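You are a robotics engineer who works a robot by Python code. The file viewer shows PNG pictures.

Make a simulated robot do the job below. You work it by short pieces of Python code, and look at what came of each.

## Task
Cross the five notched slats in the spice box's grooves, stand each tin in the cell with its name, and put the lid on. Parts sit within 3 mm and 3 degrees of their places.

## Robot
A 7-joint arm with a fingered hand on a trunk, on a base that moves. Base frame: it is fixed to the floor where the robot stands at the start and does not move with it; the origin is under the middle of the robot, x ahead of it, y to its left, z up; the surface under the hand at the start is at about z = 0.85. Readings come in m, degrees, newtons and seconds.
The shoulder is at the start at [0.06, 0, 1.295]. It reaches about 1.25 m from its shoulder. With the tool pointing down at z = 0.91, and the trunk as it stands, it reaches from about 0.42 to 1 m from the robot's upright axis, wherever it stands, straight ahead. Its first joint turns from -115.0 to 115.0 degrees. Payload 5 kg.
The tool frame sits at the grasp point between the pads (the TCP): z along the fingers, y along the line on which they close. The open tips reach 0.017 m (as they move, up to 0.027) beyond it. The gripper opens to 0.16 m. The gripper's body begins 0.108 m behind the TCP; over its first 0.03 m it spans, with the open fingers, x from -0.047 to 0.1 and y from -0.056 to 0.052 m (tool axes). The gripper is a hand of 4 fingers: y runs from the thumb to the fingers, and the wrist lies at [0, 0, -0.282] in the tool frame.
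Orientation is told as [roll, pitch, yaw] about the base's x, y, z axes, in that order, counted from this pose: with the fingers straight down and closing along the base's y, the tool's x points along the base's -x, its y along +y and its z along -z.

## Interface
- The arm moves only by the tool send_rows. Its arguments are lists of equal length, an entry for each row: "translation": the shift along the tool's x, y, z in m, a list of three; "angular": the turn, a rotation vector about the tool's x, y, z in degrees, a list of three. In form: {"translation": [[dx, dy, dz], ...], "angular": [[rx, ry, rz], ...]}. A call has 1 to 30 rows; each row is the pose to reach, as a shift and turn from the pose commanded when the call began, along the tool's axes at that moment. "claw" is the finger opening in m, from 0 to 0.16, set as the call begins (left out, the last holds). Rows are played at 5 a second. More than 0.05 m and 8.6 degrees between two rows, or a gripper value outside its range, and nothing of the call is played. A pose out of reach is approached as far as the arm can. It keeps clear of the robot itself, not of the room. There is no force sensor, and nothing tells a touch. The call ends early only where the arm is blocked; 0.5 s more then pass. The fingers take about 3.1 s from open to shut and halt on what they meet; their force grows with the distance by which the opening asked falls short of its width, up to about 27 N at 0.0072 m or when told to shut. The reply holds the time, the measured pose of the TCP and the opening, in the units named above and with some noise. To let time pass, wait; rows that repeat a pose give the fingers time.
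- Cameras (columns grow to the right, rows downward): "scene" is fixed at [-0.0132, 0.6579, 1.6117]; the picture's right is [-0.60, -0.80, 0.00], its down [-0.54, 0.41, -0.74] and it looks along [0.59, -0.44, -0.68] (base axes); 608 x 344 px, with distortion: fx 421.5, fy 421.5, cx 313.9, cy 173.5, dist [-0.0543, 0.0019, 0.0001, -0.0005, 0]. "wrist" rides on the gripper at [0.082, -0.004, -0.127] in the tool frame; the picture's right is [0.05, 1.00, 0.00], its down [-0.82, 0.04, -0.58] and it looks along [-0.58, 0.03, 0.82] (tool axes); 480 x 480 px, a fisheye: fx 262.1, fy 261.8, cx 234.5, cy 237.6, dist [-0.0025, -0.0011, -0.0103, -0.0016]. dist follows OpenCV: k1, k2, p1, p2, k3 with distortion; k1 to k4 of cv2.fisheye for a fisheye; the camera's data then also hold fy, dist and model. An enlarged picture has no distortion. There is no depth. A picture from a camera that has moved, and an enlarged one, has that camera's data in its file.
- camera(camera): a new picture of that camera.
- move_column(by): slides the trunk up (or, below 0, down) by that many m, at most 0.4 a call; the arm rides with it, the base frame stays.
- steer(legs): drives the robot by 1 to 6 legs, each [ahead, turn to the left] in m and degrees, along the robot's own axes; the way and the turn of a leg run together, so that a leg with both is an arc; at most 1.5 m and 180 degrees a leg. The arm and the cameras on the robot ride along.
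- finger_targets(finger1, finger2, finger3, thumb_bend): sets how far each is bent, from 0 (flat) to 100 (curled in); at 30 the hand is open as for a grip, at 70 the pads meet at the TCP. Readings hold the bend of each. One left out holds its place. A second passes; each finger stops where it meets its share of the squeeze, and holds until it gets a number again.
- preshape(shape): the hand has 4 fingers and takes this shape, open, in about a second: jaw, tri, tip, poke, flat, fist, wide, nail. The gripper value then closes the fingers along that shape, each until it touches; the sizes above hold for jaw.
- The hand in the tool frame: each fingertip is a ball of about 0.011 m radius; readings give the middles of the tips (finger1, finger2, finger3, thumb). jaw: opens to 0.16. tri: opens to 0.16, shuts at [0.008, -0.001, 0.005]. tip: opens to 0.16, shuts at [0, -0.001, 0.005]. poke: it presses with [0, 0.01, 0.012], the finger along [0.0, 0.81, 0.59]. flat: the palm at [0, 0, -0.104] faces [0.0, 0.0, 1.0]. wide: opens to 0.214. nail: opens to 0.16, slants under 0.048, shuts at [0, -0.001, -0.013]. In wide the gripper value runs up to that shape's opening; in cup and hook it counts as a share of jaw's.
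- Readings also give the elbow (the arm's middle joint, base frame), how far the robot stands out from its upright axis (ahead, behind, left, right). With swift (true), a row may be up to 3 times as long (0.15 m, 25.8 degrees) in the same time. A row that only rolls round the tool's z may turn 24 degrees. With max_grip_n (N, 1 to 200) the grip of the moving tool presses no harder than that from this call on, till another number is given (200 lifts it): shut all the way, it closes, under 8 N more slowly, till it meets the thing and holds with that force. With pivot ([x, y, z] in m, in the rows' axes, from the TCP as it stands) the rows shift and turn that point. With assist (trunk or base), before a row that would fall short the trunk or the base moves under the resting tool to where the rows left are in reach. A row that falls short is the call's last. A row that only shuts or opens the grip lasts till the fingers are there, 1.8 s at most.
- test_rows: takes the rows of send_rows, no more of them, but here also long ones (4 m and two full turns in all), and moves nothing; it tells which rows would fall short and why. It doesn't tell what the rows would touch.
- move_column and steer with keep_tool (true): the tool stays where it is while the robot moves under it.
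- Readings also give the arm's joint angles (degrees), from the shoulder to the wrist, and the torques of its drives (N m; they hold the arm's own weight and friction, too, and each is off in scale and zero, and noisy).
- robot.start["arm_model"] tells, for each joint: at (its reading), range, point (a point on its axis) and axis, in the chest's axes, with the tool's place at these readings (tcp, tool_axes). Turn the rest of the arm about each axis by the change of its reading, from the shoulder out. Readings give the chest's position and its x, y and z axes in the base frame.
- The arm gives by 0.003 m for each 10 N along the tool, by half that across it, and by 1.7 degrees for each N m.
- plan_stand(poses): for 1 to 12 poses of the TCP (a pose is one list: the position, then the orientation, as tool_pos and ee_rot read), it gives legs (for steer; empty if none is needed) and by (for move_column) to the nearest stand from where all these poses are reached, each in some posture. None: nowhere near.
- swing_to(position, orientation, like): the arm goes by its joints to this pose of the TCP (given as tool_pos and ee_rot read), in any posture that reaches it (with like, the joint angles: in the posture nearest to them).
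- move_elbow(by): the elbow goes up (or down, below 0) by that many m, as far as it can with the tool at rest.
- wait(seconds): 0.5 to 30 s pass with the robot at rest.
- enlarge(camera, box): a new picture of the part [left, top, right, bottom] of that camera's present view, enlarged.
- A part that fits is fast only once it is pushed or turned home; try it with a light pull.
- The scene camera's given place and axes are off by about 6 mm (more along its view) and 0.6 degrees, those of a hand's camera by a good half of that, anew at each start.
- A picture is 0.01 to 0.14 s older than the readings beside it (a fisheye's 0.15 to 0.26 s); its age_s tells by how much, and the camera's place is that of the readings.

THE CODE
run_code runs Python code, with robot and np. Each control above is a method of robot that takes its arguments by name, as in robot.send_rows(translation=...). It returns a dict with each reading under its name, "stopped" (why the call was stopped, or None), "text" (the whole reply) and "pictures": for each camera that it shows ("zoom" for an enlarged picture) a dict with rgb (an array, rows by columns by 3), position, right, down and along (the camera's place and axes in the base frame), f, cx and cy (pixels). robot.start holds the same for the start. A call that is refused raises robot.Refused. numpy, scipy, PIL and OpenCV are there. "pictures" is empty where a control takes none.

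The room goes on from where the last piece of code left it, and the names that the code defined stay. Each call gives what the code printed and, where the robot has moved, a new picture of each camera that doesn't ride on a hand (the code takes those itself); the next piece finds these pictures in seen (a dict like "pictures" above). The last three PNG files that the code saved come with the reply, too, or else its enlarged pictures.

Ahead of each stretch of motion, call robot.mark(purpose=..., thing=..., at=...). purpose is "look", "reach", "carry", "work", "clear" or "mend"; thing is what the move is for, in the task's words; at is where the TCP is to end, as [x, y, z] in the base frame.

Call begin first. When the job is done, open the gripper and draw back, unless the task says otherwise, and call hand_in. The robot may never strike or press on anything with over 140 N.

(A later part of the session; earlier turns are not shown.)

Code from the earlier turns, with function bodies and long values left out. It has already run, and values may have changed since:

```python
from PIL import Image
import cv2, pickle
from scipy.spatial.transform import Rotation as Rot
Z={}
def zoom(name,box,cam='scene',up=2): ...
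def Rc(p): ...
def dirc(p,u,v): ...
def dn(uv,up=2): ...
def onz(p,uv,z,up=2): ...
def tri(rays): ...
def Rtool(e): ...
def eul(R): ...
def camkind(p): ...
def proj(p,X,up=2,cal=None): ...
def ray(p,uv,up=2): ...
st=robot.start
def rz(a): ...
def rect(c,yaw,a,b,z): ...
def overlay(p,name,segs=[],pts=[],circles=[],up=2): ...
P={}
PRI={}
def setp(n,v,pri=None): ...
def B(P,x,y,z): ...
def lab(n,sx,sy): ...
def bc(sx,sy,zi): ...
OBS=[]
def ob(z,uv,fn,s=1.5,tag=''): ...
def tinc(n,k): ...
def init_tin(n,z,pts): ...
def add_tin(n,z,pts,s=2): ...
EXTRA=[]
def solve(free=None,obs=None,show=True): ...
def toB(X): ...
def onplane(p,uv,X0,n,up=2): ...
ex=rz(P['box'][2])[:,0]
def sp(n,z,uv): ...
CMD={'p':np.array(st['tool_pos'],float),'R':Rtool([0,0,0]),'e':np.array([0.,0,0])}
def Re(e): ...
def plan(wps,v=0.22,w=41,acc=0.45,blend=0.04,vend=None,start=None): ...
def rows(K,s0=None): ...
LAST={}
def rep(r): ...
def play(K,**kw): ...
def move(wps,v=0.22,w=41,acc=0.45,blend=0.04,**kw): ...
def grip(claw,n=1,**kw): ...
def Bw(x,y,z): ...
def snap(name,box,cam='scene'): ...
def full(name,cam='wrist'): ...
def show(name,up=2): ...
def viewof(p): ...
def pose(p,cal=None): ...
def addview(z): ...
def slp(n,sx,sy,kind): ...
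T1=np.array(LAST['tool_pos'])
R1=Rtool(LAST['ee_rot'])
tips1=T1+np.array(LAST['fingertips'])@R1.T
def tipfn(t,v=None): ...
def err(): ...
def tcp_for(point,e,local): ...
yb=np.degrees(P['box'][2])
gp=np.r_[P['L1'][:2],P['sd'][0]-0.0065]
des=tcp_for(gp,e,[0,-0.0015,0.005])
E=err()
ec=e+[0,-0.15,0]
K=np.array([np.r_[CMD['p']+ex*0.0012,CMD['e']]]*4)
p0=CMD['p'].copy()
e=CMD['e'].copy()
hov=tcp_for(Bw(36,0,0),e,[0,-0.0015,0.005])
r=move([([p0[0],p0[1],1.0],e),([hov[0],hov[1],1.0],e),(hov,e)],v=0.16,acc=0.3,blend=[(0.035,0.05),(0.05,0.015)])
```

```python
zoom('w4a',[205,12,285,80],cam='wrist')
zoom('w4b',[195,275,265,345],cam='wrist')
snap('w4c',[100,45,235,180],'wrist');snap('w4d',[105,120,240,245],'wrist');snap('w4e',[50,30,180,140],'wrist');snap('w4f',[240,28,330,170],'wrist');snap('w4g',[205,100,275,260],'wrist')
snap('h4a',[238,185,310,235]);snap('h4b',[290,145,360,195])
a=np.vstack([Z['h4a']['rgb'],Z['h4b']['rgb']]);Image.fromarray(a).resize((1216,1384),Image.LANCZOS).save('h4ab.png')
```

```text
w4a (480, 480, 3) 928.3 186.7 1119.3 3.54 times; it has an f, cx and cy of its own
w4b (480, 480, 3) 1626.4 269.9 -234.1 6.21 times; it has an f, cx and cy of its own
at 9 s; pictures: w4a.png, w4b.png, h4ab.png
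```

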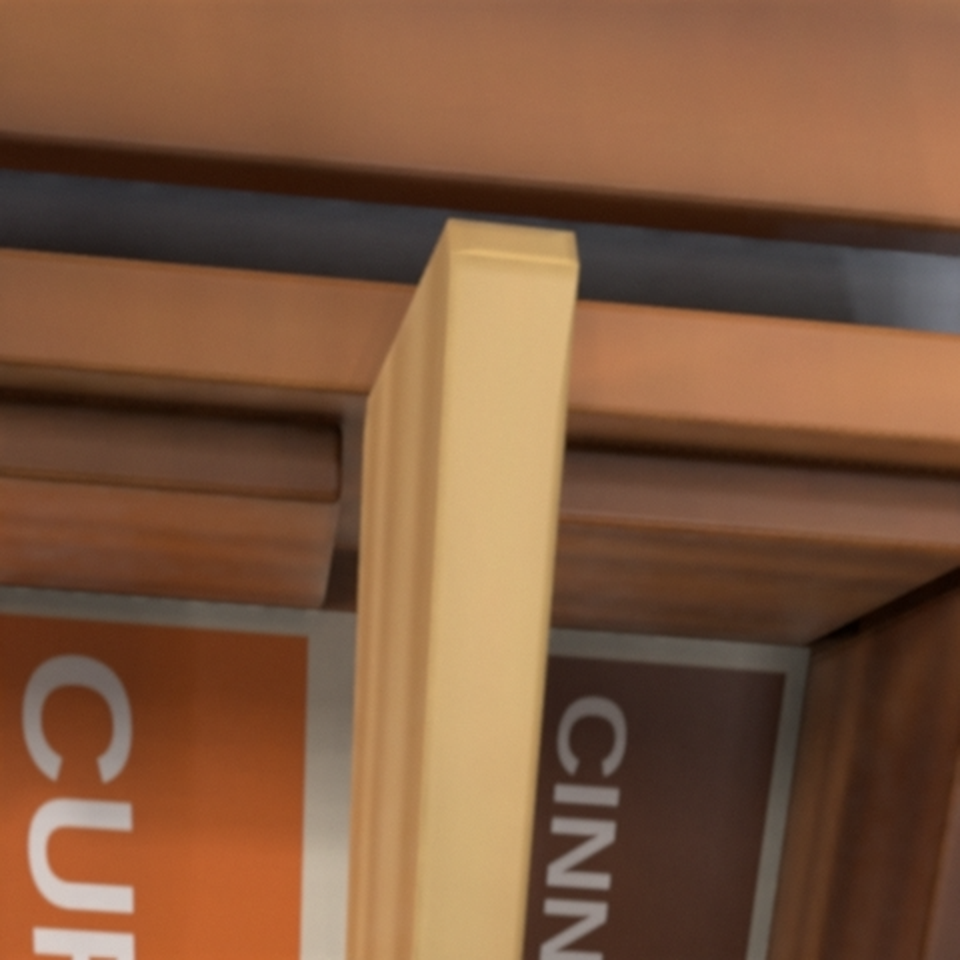

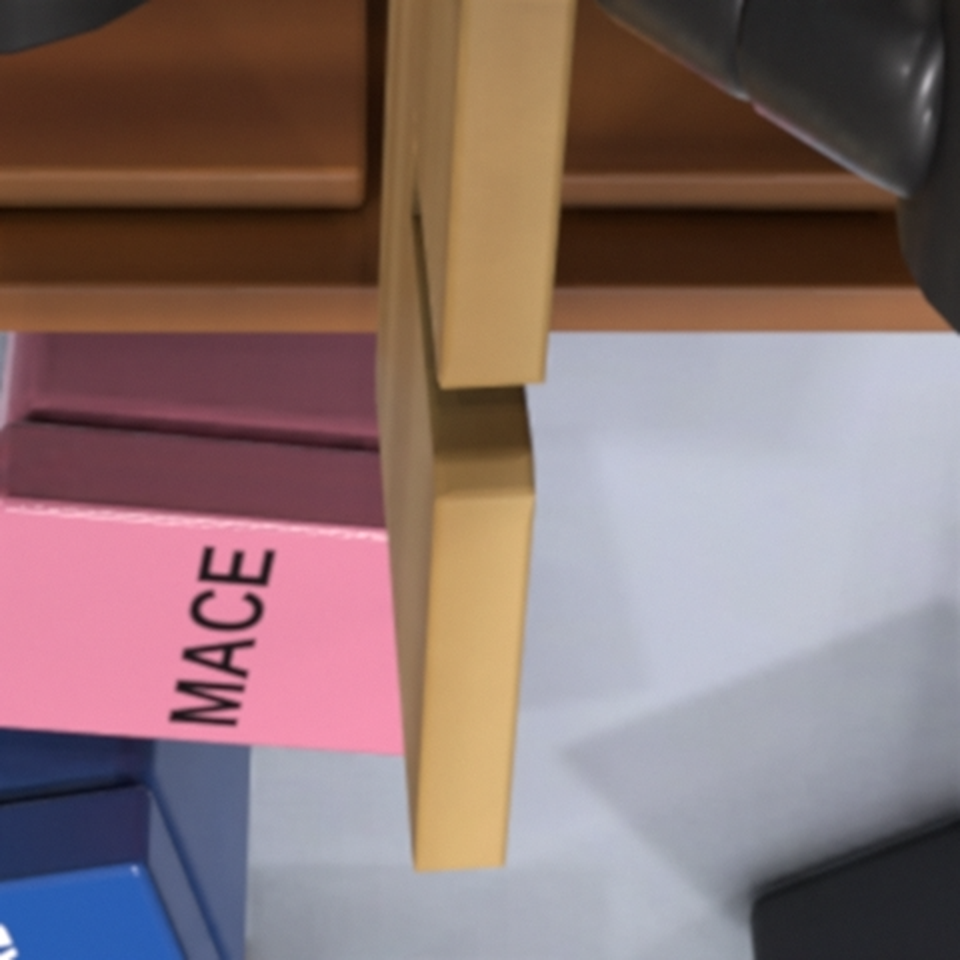

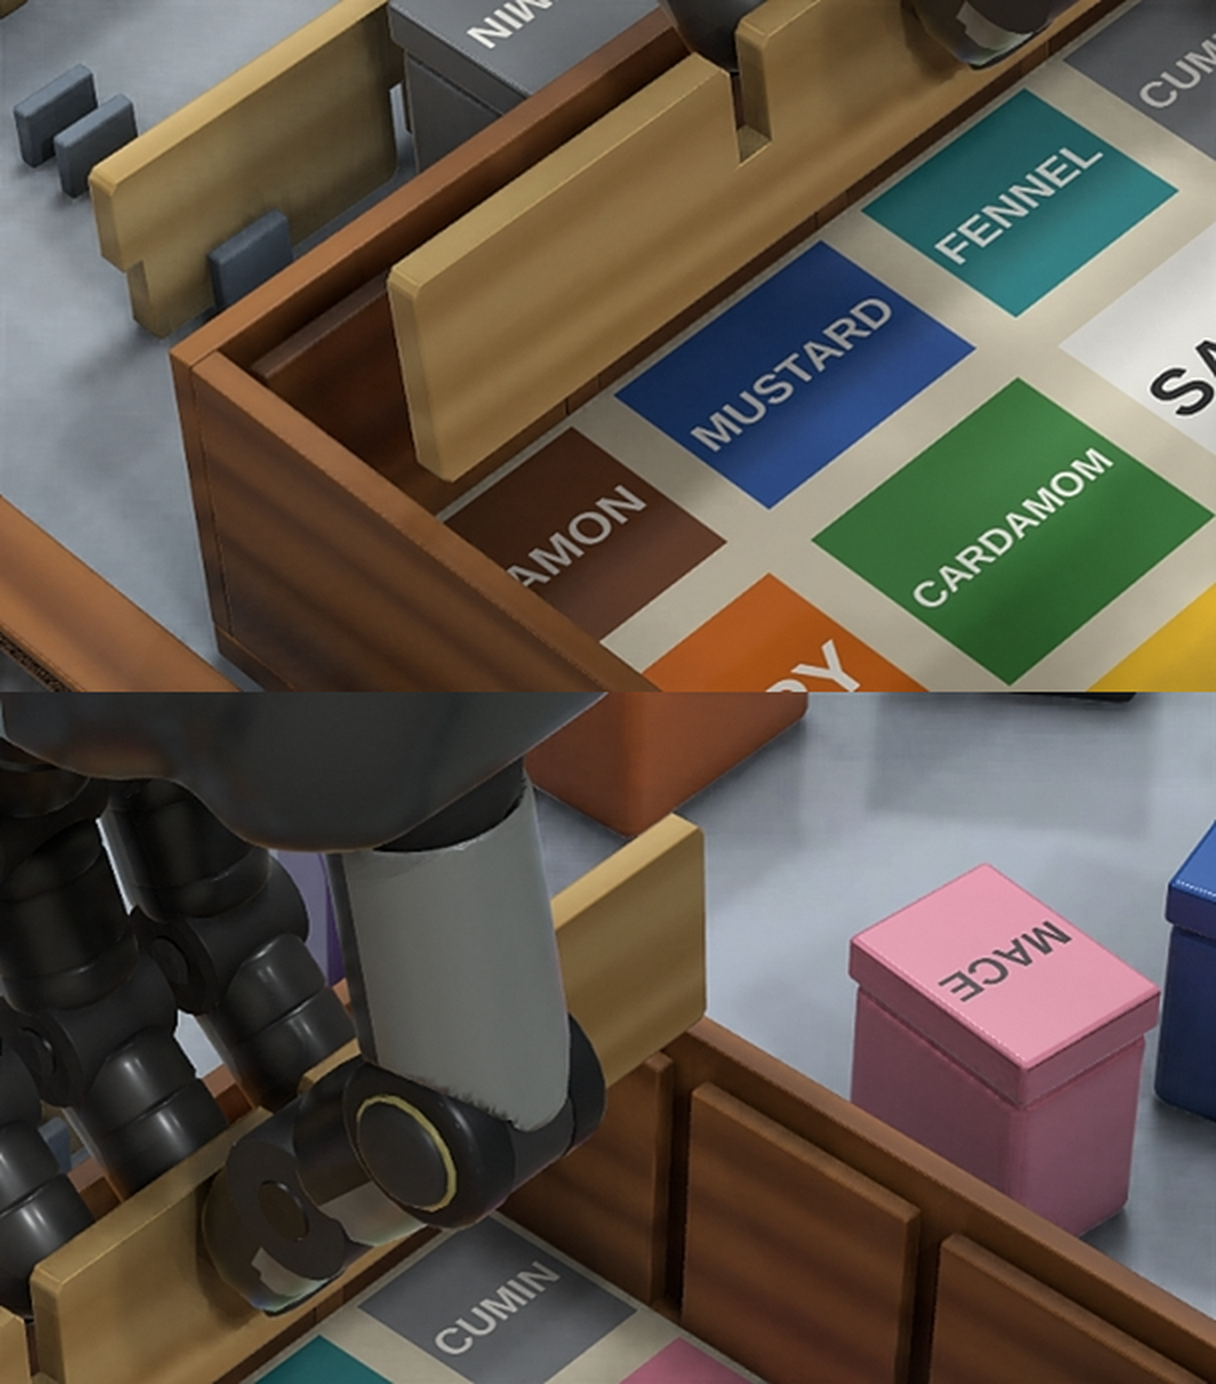

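```python
from scipy.ndimage import map_coordinates, gaussian_filter
# ---- models: each gives (R,t,edges[N,2,3],normals[N,2,3]) ; solids as oriented boxes
X_,Y_,Z_=np.eye(3)
setp('gx',[-0.020,0.036]);setp('gy',[-0.0683,-0.016,0.044]);setp('boxi',[0.0808,0.1092,0.0848,0.1135,0.929,0.0076],[.002,.002,.002,.002,.002,.001])
setp('sh',[0.040],[0.002])
def boxframe(P): return rz(P['box'][2]),np.array([P['box'][0],P['box'][1],0])
def m_labels(P):
    E=[];z=P['boxd'][4];lx=P['lx'];ly=P['ly']
    for i in range(3):
        for j in range(4):
            c=[[lx[2*i],ly[2*j],z],[lx[2*i+1],ly[2*j],z],[lx[2*i+1],ly[2*j+1],z],[lx[2*i],ly[2*j+1],z]]
            E+=[[c[k],c[(k+1)%4]] for k in range(4)]
    R,t=boxframe(P);return np.array(E)@R.T+t,None
def m_box(P):
    W,L,zr,zb,zf=P['boxd'];a,b,ai,bi,zl,g=P['boxi'];E=[];N=[]
    for s in(-1,1):
        E+=[[[s*W/2,-L/2,zr],[s*W/2,L/2,zr]],[[-W/2,s*L/2,zr],[W/2,s*L/2,zr]],[[s*ai,-bi,zr],[s*ai,bi,zr]],[[-ai,s*bi,zr],[ai,s*bi,zr]]]
        N+=[[Z_,s*X_],[Z_,s*Y_],[Z_,-s*X_],[Z_,-s*Y_]]
        for s2 in(-1,1): E+=[[[s*W/2,s2*L/2,zb],[s*W/2,s2*L/2,zr]]];N+=[[s*X_,s2*Y_]]
        for x in P['gx']:
            for s2 in(-1,1): E+=[[[x+s2*g/2,s*b,zf+0.003],[x+s2*g/2,s*b,zl]]];N+=[[-s*Y_,-s2*X_]]
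        for y in P['gy']:
            for s2 in(-1,1): E+=[[[s*a,y+s2*g/2,zf+0.024],[s*a,y+s2*g/2,zl]]];N+=[[-s*X_,-s2*Y_]]
    R,t=boxframe(P);return np.array(E)@R.T+t,np.array(N)@R.T
def slat_local(P,kind):
    zt,t,LL,LS,ch=P['sd'];h=P['sh'][0];E=[];N=[];c=0.002
    L=LL if kind=='L' else LS
    for s in(-1,1):
        x=s*t/2
        if kind=='L':
            ys=[-L/2+c,-0.075,-0.061,-0.023,-0.009,0.037,0.051,L/2-c]
            for k in range(0,8,2): E+=[[[x,ys[k],0],[x,ys[k+1],0]]];N+=[[Z_,s*X_]]
            E+=[[[x,-L/2+c,-h],[x,L/2-c,-h]]];N+=[[-Z_,s*X_]]
            for s2 in(-1,1): E+=[[[x,s2*L/2,-c],[x,s2*L/2,-h+c]]];N+=[[s2*Y_,s*X_]]
        else:
            E+=[[[x,-L/2+c,0],[x,L/2-c,0]]];N+=[[Z_,s*X_]]
            ys=[-L/2+0.007,-0.027,-0.013,0.029,0.043,L/2-0.007]
            for k in range(0,6,2): E+=[[[x,ys[k],-h],[x,ys[k+1],-h]]];N+=[[-Z_,s*X_]]
            for s2 in(-1,1):
                E+=[[[x,s2*L/2,-c],[x,s2*L/2,-0.018]],[[x,s2*(L/2-P['sh2'][0]),-0.022],[x,s2*(L/2-P['sh2'][0]),-h+c]]];N+=[[s2*Y_,s*X_]]*2
    for s2 in(-1,1):
        E+=[[[-t/2,s2*L/2,-ch],[t/2,s2*L/2,-ch]],[[-t/2,s2*(L/2-ch),0],[t/2,s2*(L/2-ch),0]]];N+=[[s2*Y_,(s2*Y_+Z_)*.707],[Z_,(s2*Y_+Z_)*.707]]
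    return np.array(E),np.array(N)
setp('sh2',[0.0042],[0.001])
def frame6(v): return rz(v[5])@Rot.from_rotvec([v[3],v[4],0]).as_matrix(),v[:3]
def m_slat(key,kind):
    def f(P):
        R,t=frame6(P[key]);E,N=slat_local(P,kind);return E@R.T+t,N@R.T
    return f
def solid_slat(key,kind):
    R,t=frame6(P[key]);h=P['sh'][0];return (R,t+R@[0,0,-h/2],np.array([P['sd'][1]/2,P['sd'][2 if kind=='L' else 3]/2,h/2]))
def solids_box():
    R,t=boxframe(P);W,L,zr,zb,zf=P['boxd'];a,b,ai,bi,zl,g=P['boxi'];S=[]
    for s in(-1,1):
        S+=[(R,t+R@[s*(W/2+ai)/2,0,(zr+zb)/2],np.array([(W/2-ai)/2,L/2,(zr-zb)/2])),(R,t+R@[0,s*(L/2+bi)/2,(zr+zb)/2],np.array([W/2,(L/2-bi)/2,(zr-zb)/2]))]
        S+=[(R,t+R@[s*(a+ai)/2,0,(zl+zb)/2],np.array([(ai-a)/2,bi,(zl-zb)/2])),(R,t+R@[0,s*(b+bi)/2,(zl+zb)/2],np.array([ai,(bi-b)/2,(zl-zb)/2]))]
    return S
def hand_balls(r):
    T=np.array(r['tool_pos']);R=Rtool(r['ee_rot']);out=[]
    for i,tp in enumerate(np.array(r['fingertips'])):
        s=1 if i<3 else -1; y=abs(tp[1])
        k=np.clip((y-0.017)/0.074,-0.2,1.4)
        ch=[tp,[tp[0],s*(y+0.016-0.021*k),tp[2]-0.022-0.004*k],[tp[0],s*((0.0475 if i<3 else 0.058)+(0.024 if i<3 else 0.012)*k),-0.055],[tp[0],s*0.036,-0.11]]
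        for a,b,rr in zip(ch[:-1],ch[1:],[0.015,0.019,0.021]):
            for q in np.linspace(a,b,7): out.append((T+R@q,rr))
    return out
def hand_solid(r):
    T=np.array(r['tool_pos']);R=Rtool(r['ee_rot']);return [(R,T+R@[0,0,-0.3],np.array([0.052,0.058,0.196]))]
def occluded(o,X,solids,balls,margin=0):
    D=X-o;dist=np.linalg.norm(D,axis=1);D=D/dist[:,None];occ=np.zeros(len(X),bool)
    for R,c,hs in solids:
        hs=hs-0.0003+margin
        ol=(o-c)@R;dl=D@R+1e-12;t1=(-hs-ol)/dl;t2=(hs-ol)/dl
        tn=np.minimum(t1,t2).max(1);tf=np.maximum(t1,t2).min(1)
        occ|=(tn<tf)&(tn>0)&(tn<dist-0.002-3*margin)
    for c,rr in balls:
        t=D@(c-o);occ|=(np.linalg.norm(o+D*t[:,None]-c,axis=1)<rr)&(t>0)&(t-rr<dist)
    return occ
EOBS={}
def measure(z,name,model,solids,balls,wmm=1.5,sig=0.6,inner=True,step=14,mincon=2.0):
    p=Z[z];E,N=model(P);o,Rw=pose(p)
    if '_g' not in p: p['_g']=gaussian_filter(p['rgb'].astype(float),(0.8,0.8,0))
    im=p['_g'];H,Wd=im.shape[:2];ii=[];qq=[];ss=[]
    for i,(a,b) in enumerate(E):
        wgt=1
        if N is not None:
            f=[n@(o-(a+b)/2)/np.linalg.norm(o-(a+b)/2) for n in N[i]]
            if max(f)<0: continue
            if min(f)>0:
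                if not inner or min(f)<0.12: continue
                wgt=2
        if min((a-o)@Rw[:,2],(b-o)@Rw[:,2])<0.01: continue
        A,Bq=proj(p,[a,b],1);Lp=np.linalg.norm(Bq-A)
        if Lp<8: continue
        n=int(min(max(2,Lp/step),200));X=np.linspace(a,b,n+2)[1:-1];q=proj(p,X,1)
        tg=(Bq-A)/Lp;nr=np.array([-tg[1],tg[0]])
        ok=(q[:,0]>8)&(q[:,0]<Wd-8)&(q[:,1]>8)&(q[:,1]<H-8)
        if not ok.any(): continue
        ok&=~occluded(o,X,solids,balls)
        for Xk,qk in zip(X[ok],q[ok]):
            w=float(np.clip(wmm/1000*p['f']/((Xk-o)@Rw[:,2]),2.5,14));s=np.arange(-w-1,w+1.01,0.25)
            g=qk+s[:,None,None]*nr+np.linspace(-2.5,2.5,5)[None,:,None]*tg
            pr=np.stack([map_coordinates(im[...,c],[g[...,1],g[...,0]],order=1,mode='nearest').mean(1) for c in range(3)],1)
            gr=np.linalg.norm(pr[4:]-pr[:-4],axis=1);sm=s[2:-2]
            pk=[k for k in range(1,len(gr)-1) if gr[k]>=gr[k-1] and gr[k]>gr[k+1] and gr[k]>mincon]
            if not pk: continue
            k=max(pk,key=lambda k:gr[k]*np.exp(-(sm[k]/w)**2))
            lo=k;hi=k
            while lo>0 and gr[lo-1]>0.7*gr[k] and gr[lo-1]<=gr[lo]*1.02: lo-=1
            while hi<len(gr)-1 and gr[hi+1]>0.7*gr[k] and gr[hi+1]<=gr[hi]*1.02: hi+=1
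            ww=gr[lo:hi+1]-0.7*gr[k];sk=(ww*sm[lo:hi+1]).sum()/ww.sum()
            ii.append(i);qq.append(qk+sk*nr);ss.append(sig*wgt*max(1,np.sqrt(n/6)))
    if ii: EOBS[(z,name)]=(model,np.array(ii),np.array(qq),np.array(ss))
    else: EOBS.pop((z,name),None)
    return len(ii)
def eres(Q,keys):
    cache={};r=[]
    for k in keys:
        model,ii,qq,ss=EOBS[k]
        if k[1] not in cache: cache[k[1]]=model(Q)[0]
        E=cache[k[1]][ii];U=proj(Z[k[0]],E.reshape(-1,3),1,Q).reshape(-1,2,2)
        t=U[:,1]-U[:,0];t/=np.linalg.norm(t,axis=1)[:,None];d=qq-U[:,0]
        r.append((t[:,0]*d[:,1]-t[:,1]*d[:,0])/ss)
    return np.concatenate(r) if r else np.zeros(0)
def esolve(free=None,keys=None,obs=None,show=False):
    keys=list(EOBS) if keys is None else keys
    EXTRA[:]=[lambda Q:eres(Q,keys)]; solve(free,obs,show); EXTRA[:]=[]
def eshow(z,name=None,models=[]):
    p=Z[z];im=cv2.resize(p['rgb'],None,fx=2,fy=2,interpolation=cv2.INTER_CUBIC).copy()
    for k,(model,ii,qq,ss) in EOBS.items():
        if k[0]!=z: continue
        E=model(P)[0]
        for i in set(ii): cv2.polylines(im,[np.round(proj(p,E[i])*16).astype(np.int32)],False,(255,0,255),1,cv2.LINE_AA,4)
        for q in qq: cv2.circle(im,tuple(np.round(((q+.5)*2-.5)*16).astype(int)),32,(0,255,255),-1,cv2.LINE_AA,4)
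    Image.fromarray(im).save((name or 'e_'+z)+'.png');return im
R4=dict(LAST);addview('w4a')
T4=np.array(R4['tool_pos'])
setp('H1',np.r_[Bw(37,0,983),0,0.05,P['box'][2]])
def sl6(key,kind,sx,sy,what):
    def f(P):
        zt,t,LL,LS,ch=P['sd'];L=LL if kind=='L' else LS;R,tt=frame6(P[key])
        y,z={'top':(L/2-ch,0),'end':(L/2,-ch),'bot':(L/2-ch,-P['sh'][0]),'botend':(L/2,-P['sh'][0]+ch)}[what]
        return R@[sx*t/2,sy*y,z]+tt
    return f
tmp=[(z,np.array(uv,float),sl6('H1','L',*a),3,'') for z,uv,a in [('w4a',(448,218),(-1,1,'end')),('w4a',(575,231),(1,1,'end')),('w4a',(368,400),(-1,1,'botend')),('w4b',(415,870),(-1,-1,'top')),('w4b',(505,865),(1,-1,'top')),('h4a',(387,278),(1,1,'end')),('h4a',(450,482),(-1,1,'bot')),('h4b',(676,814-692),(1,-1,'top')),('h4b',(703,1017-692),(-1,-1,'bot'))]]
solve(['H1'],tmp)
def boxrel(key):
    R,t=frame6(P[key]);Rb,tb=boxframe(P);return (t-tb)@Rb*1000,np.degrees([P[key][3],P[key][4],P[key][5]-P['box'][2]])
print(boxrel('H1'))
```

```text
cost 4.721454689848828 18
H1 [ 0.5554  0.2763  0.9848 -0.002   0.0583  0.1773] +- [0.094  0.1731 0.2957 3.4266 6.0386 0.933 ]
(array([ 37.3128,  -0.462 , 984.7633]), array([-0.1145,  3.3413, -0.0819]))
at 9 s; pictures: none, as the robot has not moved
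```

```python
RD0=dict(st);RD1=dict(tool_pos=T1,ee_rot=[0.0,0.3,-79.6],fingertips=(tips1-T1)@R1)
def snap(name,box,cam='scene'):
    p=robot.enlarge(camera=cam,box=[int(round(b)) for b in box])['pictures']['zoom']; Z[name]=p; p['rd']=dict(LAST); return p
for z in ['wbox','w0_0','gA','bx1','bx2','s0_4','s0_5','s0_6','wf']: Z[z]['rd']=RD0
Z['w1c']['rd']=RD1
for z in ['w4a','w4b','w4c','w4d','w4e','w4f','w4g','h4a','h4b']: Z[z]['rd']=R4
def meas_box(z,extra=[],wmm=1.5,labels=True):
    rd=Z[z]['rd'];S=solids_box()+hand_solid(rd)[:0 if camkind(Z[z])=='wrist' else 1]+extra;Bl=hand_balls(rd)
    n1=measure(z,'lab',m_labels,S,Bl,wmm,mincon=6) if labels else 0
    n2=measure(z,'box',m_box,S,Bl,wmm,sig=0.9)
    return n1,n2
def grow(s,m): return (s[0],s[1],s[2]+m)
for it,wm in enumerate([1.6,1.0]):
    for z in ['wbox','w0_0','gA','s0_4','s0_5','s0_6','w1c']: n=meas_box(z,[],wm)
    for z in ['w4a','w4b','w4c','w4d','w4e','w4f','h4a','h4b']: n=meas_box(z,[grow(solid_slat('H1','L'),0.002)],wm)
    for z in ['w4a','w4b','w4g','h4a','h4b']: n=measure(z,'H1',m_slat('H1','L'),[solid_slat('H1','L')]+solids_box(),hand_balls(R4),wm*0.7)
    esolve(show=False)
for k in ['scene','wrist','box','boxd','boxi','gx','gy','lx','ly','sd','sh','tinz','v0','v1','v2']: print(k,P[k]*1000)
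print(boxrel('H1'))
for k in EOBS: rr=eres(P,[k])*EOBS[k][3];print(k,len(rr),np.round(np.median(np.abs(rr)),2),end='; ')
a=np.hstack([eshow('w4a'),eshow('w4b')]);Image.fromarray(a).save('e1.png')
a=np.vstack([eshow('h4a'),eshow('h4b')]);Image.fromarray(a).save('e2.png')
a=np.hstack([eshow('w4e'),eshow('w4g')]);Image.fromarray(a).save('e3.png')
import os
for f in os.listdir('.'):
    if f.startswith('e_'): os.remove(f)
```

```text
scene [-4.9893 -6.7702  3.8083  6.1631  1.6522 -3.0095]
wrist [ 0.3864 -0.4006 -2.9407 -1.328  -6.2662 -2.0743]
box [518.9213 270.1737 178.1285]
boxd [181.9581 237.8981 936.3606 862.7547 870.6194]
boxi [ 81.4949 109.2308  85.4885 113.7817 929.       7.3879]
gx [-20.2792  35.8488]
gy [-68.1033 -15.9899  43.8166]
lx [-79.0383 -25.3385 -15.3478  30.6631  40.7735  79.0583]
ly [-107.0082  -72.8653  -62.9433  -20.7828  -10.8128   39.3071   49.131   106.8816]
sd [903.9546   6.2113 225.8032 169.4142   1.1173]
sh [42.3502]
tinz [917.7834]
v0 [-0.0606 -0.8082 -0.0446  0.1266  1.393  -0.6673]
v1 [-0.0233 -0.1197 -0.2359  0.0576  1.3352 -0.562 ]
v2 [ 1.0388  0.1503  0.4123 -3.0988 -0.9939  1.831 ]
(array([ 38.568 ,  -0.697 , 985.1931]), array([-0.5049,  3.2522,  0.015 ]))
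('wbox', 'lab') 114 0.25; ('wbox', 'box') 181 0.23; ('w0_0', 'lab') 126 0.23; ('w0_0', 'box') 169 0.23; ('gA', 'lab') 103 0.13; ('gA', 'box') 173 0.2; ('s0_4', 'lab') 188 0.15; ('s0_4', 'box') 128 0.31; ('s0_5', 'lab') 186 0.13; ('s0_5', 'box') 105 0.32; ('s0_6', 'lab') 66 0.12; ('s0_6', 'box') 91 0.63; ('w1c', 'lab') 166 0.18; ('w1c', 'box') 119 0.26; ('w4a', 'lab') 37 0.64; ('w4a', 'box') 50 0.22; ('w4b', 'box') 21 3.38; ('w4c', 'lab') 170 0.12; ('w4c', 'box') 39 0.36; ('w4d', 'lab') 183 0.21; ('w4d', 'box') 7 0.34; ('w4e', 'lab') 66 0.08; ('w4e', 'box') 90 0.23; ('w4f', 'lab') 63 0.59; ('w4f', 'box') 45 0.18; ('h4a', 'lab') 144 0.15; ('h4a', 'box') 87 0.41; ('h4b', 'lab') 20 0.38; ('h4b', 'box') 67 0.2; ('w4a', 'H1') 43 0.52; ('w4b', 'H1') 63 0.14; ('w4g', 'H1') 38 0.1; ('h4a', 'H1') 63 0.46; ('h4b', 'H1') 24 2.2;
at 9 s; pictures: e1.png, e2.png, e3.png
```

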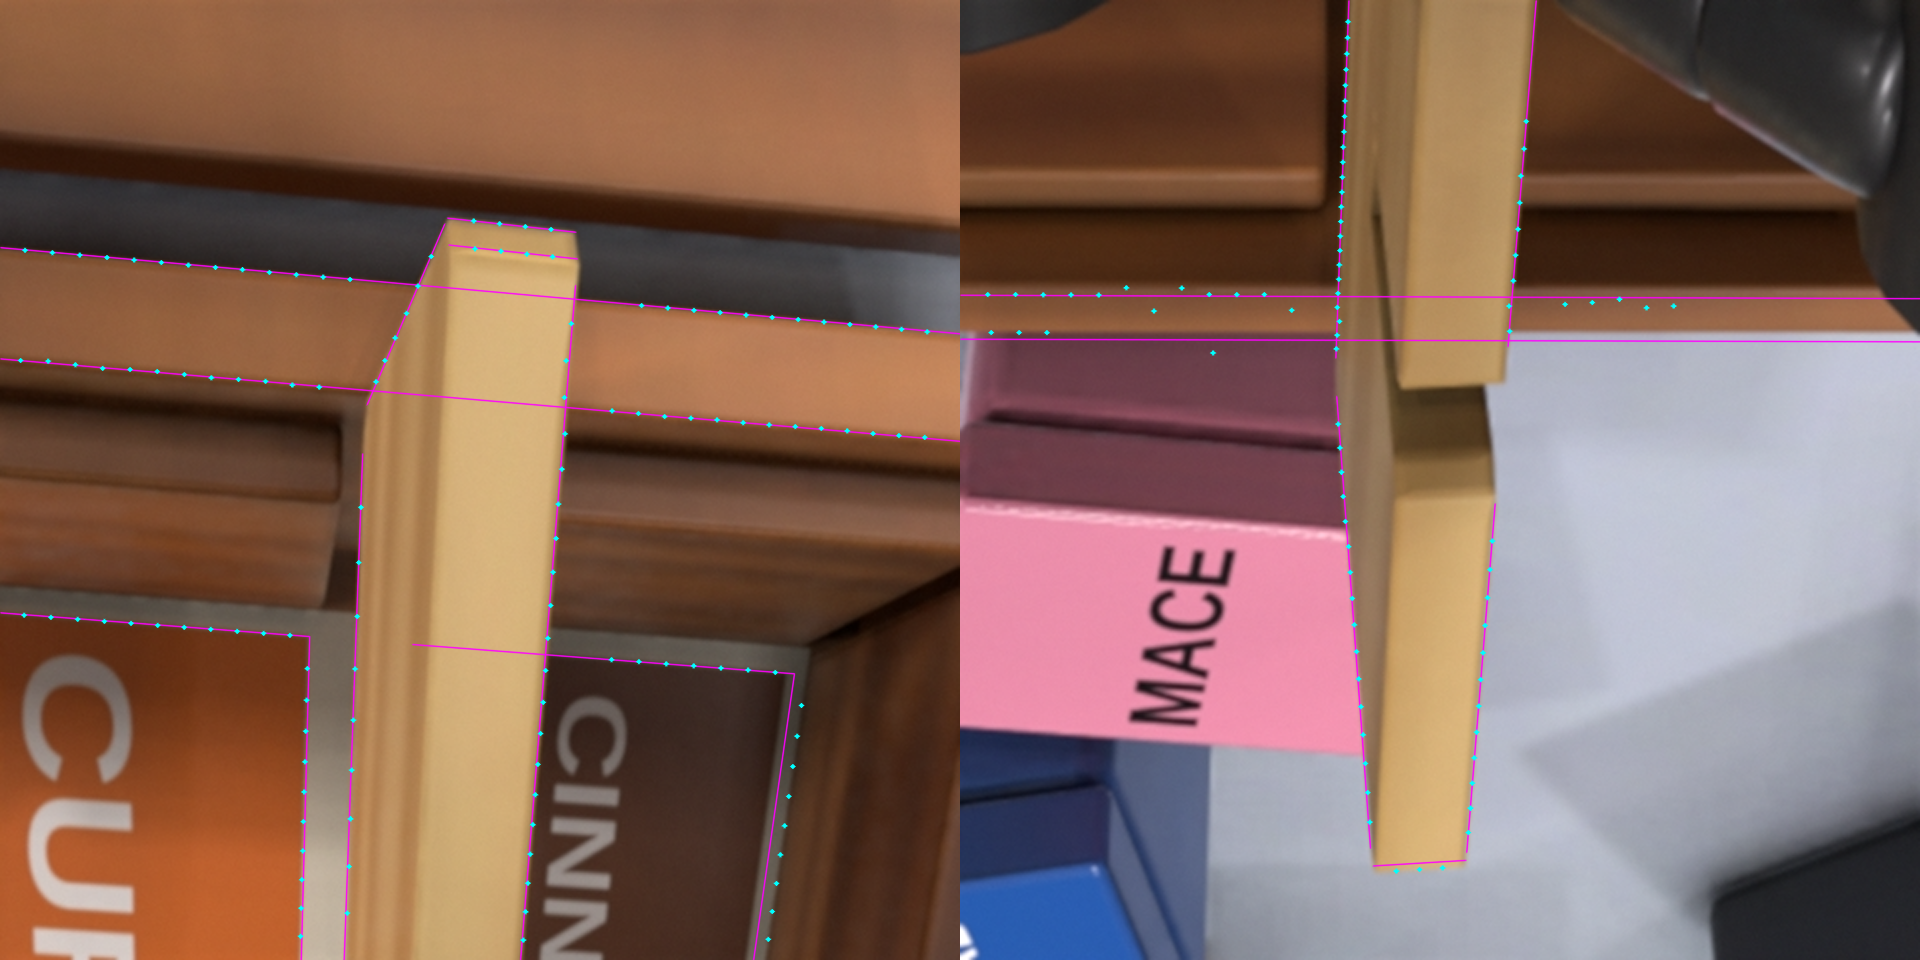

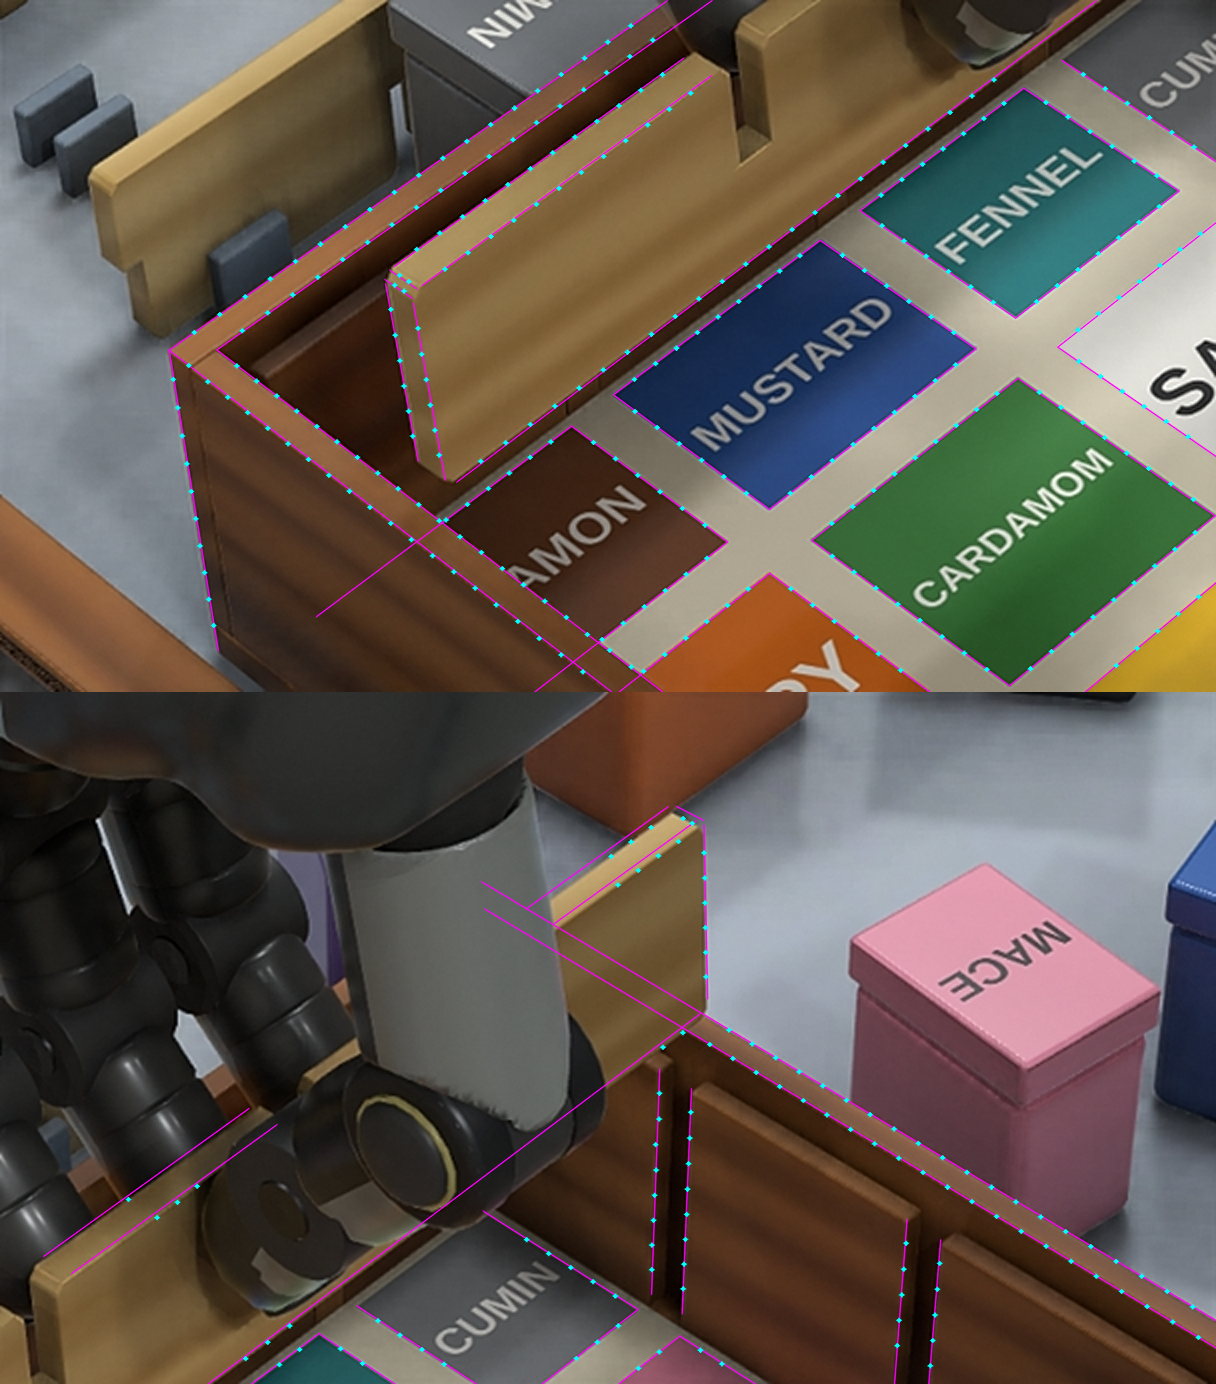

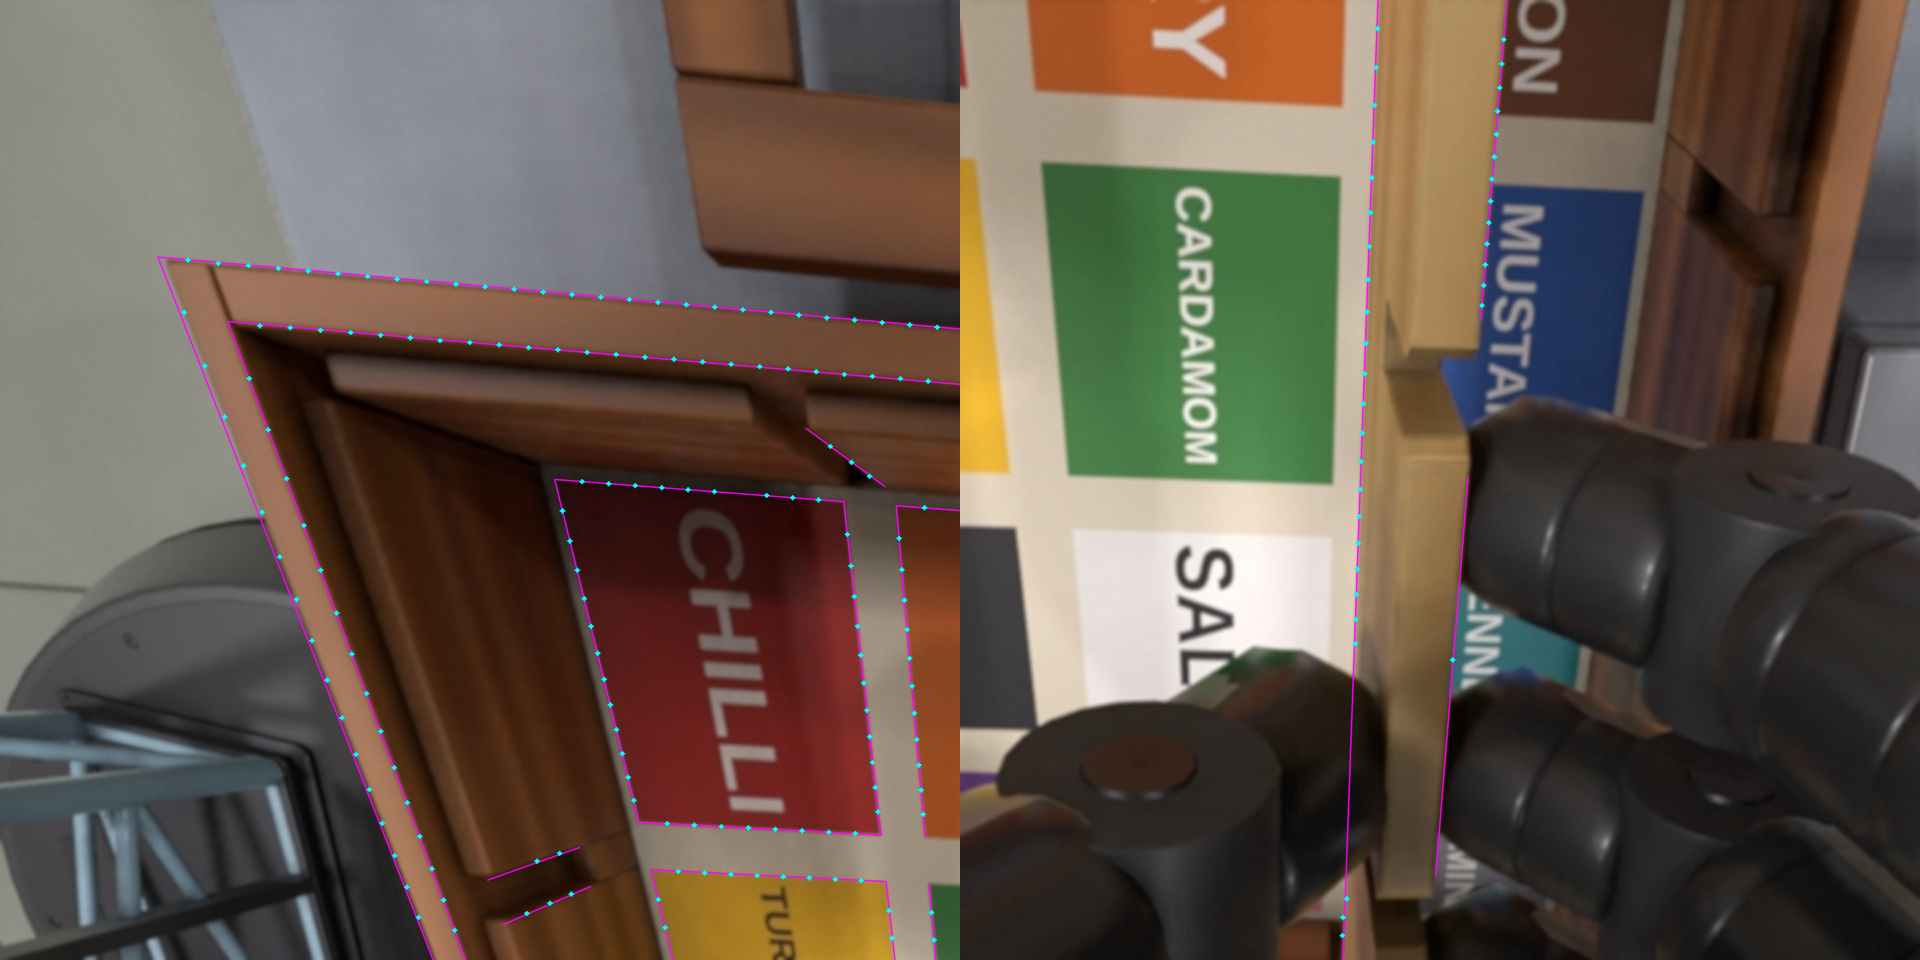

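```python
_ml=m_labels
KEEP=[k for k in range(48) if not ((k%4==0 and (k//4)%4==0) or (k%4==2 and (k//4)%4==3) or (k%4==3 and k//16==0) or (k%4==1 and k//16==2))]
def m_labels(P): return _ml(P)[0][KEEP],None
P['H1']=np.array([0.5554,0.2763,0.9848,-0.002,0.0583,0.1773])
PRI['sh']=(np.array([0.041]),np.array([0.001]))
OBS+=tmp
for k in [k for k in EOBS if k[1]=='H1' or k[0]=='w4b']: EOBS.pop(k)
for it,wm in enumerate([1.8,1.4,1.0]):
    for z in ['wbox','w0_0','gA','s0_4','s0_5','s0_6','w1c']: n=meas_box(z,[],wm)
    for z in ['w4a','w4b','w4c','w4d','w4e','w4f','w4g','h4a','h4b']: n=meas_box(z,[grow(solid_slat('H1','L'),0.002)],wm)
    if it>0:
        for z in ['w4a','w4b','w4g','h4a','h4b']: n=measure(z,'H1',m_slat('H1','L'),[solid_slat('H1','L')]+solids_box(),hand_balls(R4),wm,inner=False)
    esolve(show=False)
for k in ['scene','wrist','box','boxd','boxi','gx','gy','lx','ly','sd','sh','tinz','v0','v1','v2']: print(k,P[k]*1000)
print(boxrel('H1'))
for k in EOBS: rr=eres(P,[k])*EOBS[k][3];print(k,len(rr),np.round(np.median(np.abs(rr)),2),end='; ')
def eshow(z):
    p=Z[z];im=cv2.resize(p['rgb'],None,fx=2,fy=2,interpolation=cv2.INTER_CUBIC).copy()
    for k,(model,ii,qq,ss) in EOBS.items():
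        if k[0]!=z: continue
        E=model(P)[0]
        for i in set(ii): cv2.polylines(im,[np.round(proj(p,E[i])*16).astype(np.int32)],False,(255,0,255),1,cv2.LINE_AA,4)
        for q in qq: cv2.circle(im,tuple(np.round(((q+.5)*2-.5)*16).astype(int)),32,(0,255,255),-1,cv2.LINE_AA,4)
    return im
def save(a,n): Image.fromarray(np.ascontiguousarray(a)).save(n+'.png')
save(np.hstack([eshow('w4a'),eshow('w4b')]),'e1');save(np.vstack([eshow('h4a'),eshow('h4b')]),'e2')
```

```text
scene [-6.304  -6.5792  3.5823  6.2614  2.9548 -3.5979]
wrist [ 0.3784 -0.1769 -3.2112 -0.7433 -6.1088 -2.0558]
box [518.6435 270.3332 178.3027]
boxd [181.8342 238.2073 936.4054 862.7938 870.5482]
boxi [ 81.4772 109.3398  85.6138 113.8822 929.       7.4534]
gx [-20.1585  35.9909]
gy [-68.266  -16.0672  43.9964]
lx [-78.7273 -25.1819 -15.1718  30.9211  40.9107  78.6967]
ly [-107.1725  -73.0905  -63.1666  -20.9909  -11.0217   39.1911   49.0401  107.12  ]
sd [903.5462   6.2045 225.8711 169.4735   0.7299]
sh [42.5762]
tinz [917.8094]
v0 [-0.155  -0.6659 -0.1699 -0.5749  0.8634 -0.4695]
v1 [ 0.0064 -0.001  -0.2104  0.1902  0.781  -0.6917]
v2 [ 0.6384 -0.062   1.3129 -1.3781 -3.1365  1.5714]
(array([ 38.7053,  -0.6464, 985.7629]), array([-0.7833,  3.1781, -0.0248]))
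('wbox', 'lab') 83 0.27; ('wbox', 'box') 181 0.24; ('w0_0', 'lab') 92 0.26; ('w0_0', 'box') 169 0.26; ('gA', 'lab') 69 0.08; ('gA', 'box') 172 0.18; ('s0_4', 'lab') 156 0.11; ('s0_4', 'box') 128 0.25; ('s0_5', 'lab') 160 0.14; ('s0_5', 'box') 106 0.22; ('s0_6', 'lab') 66 0.15; ('s0_6', 'box') 91 0.53; ('w1c', 'lab') 132 0.17; ('w1c', 'box') 120 0.38; ('w4a', 'box') 53 0.38; ('w4c', 'lab') 124 0.15; ('w4c', 'box') 41 0.25; ('w4d', 'lab') 158 0.15; ('w4d', 'box') 7 0.19; ('w4e', 'lab') 42 0.1; ('w4e', 'box') 91 0.2; ('w4f', 'lab') 35 0.17; ('w4f', 'box') 79 0.44; ('h4a', 'lab') 122 0.15; ('h4a', 'box') 87 0.38; ('h4b', 'lab') 11 0.41; ('h4b', 'box') 67 0.2; ('w4b', 'box') 36 0.78; ('w4g', 'lab') 101 0.11; ('w4g', 'box') 28 0.61; ('w4a', 'lab') 10 0.14; ('w4a', 'H1') 40 1.02; ('w4b', 'H1') 63 0.27; ('w4g', 'H1') 38 0.29; ('h4a', 'H1') 41 0.58; ('h4b', 'H1') 16 0.55;
at 9 s; pictures: e1.png, e2.png
```

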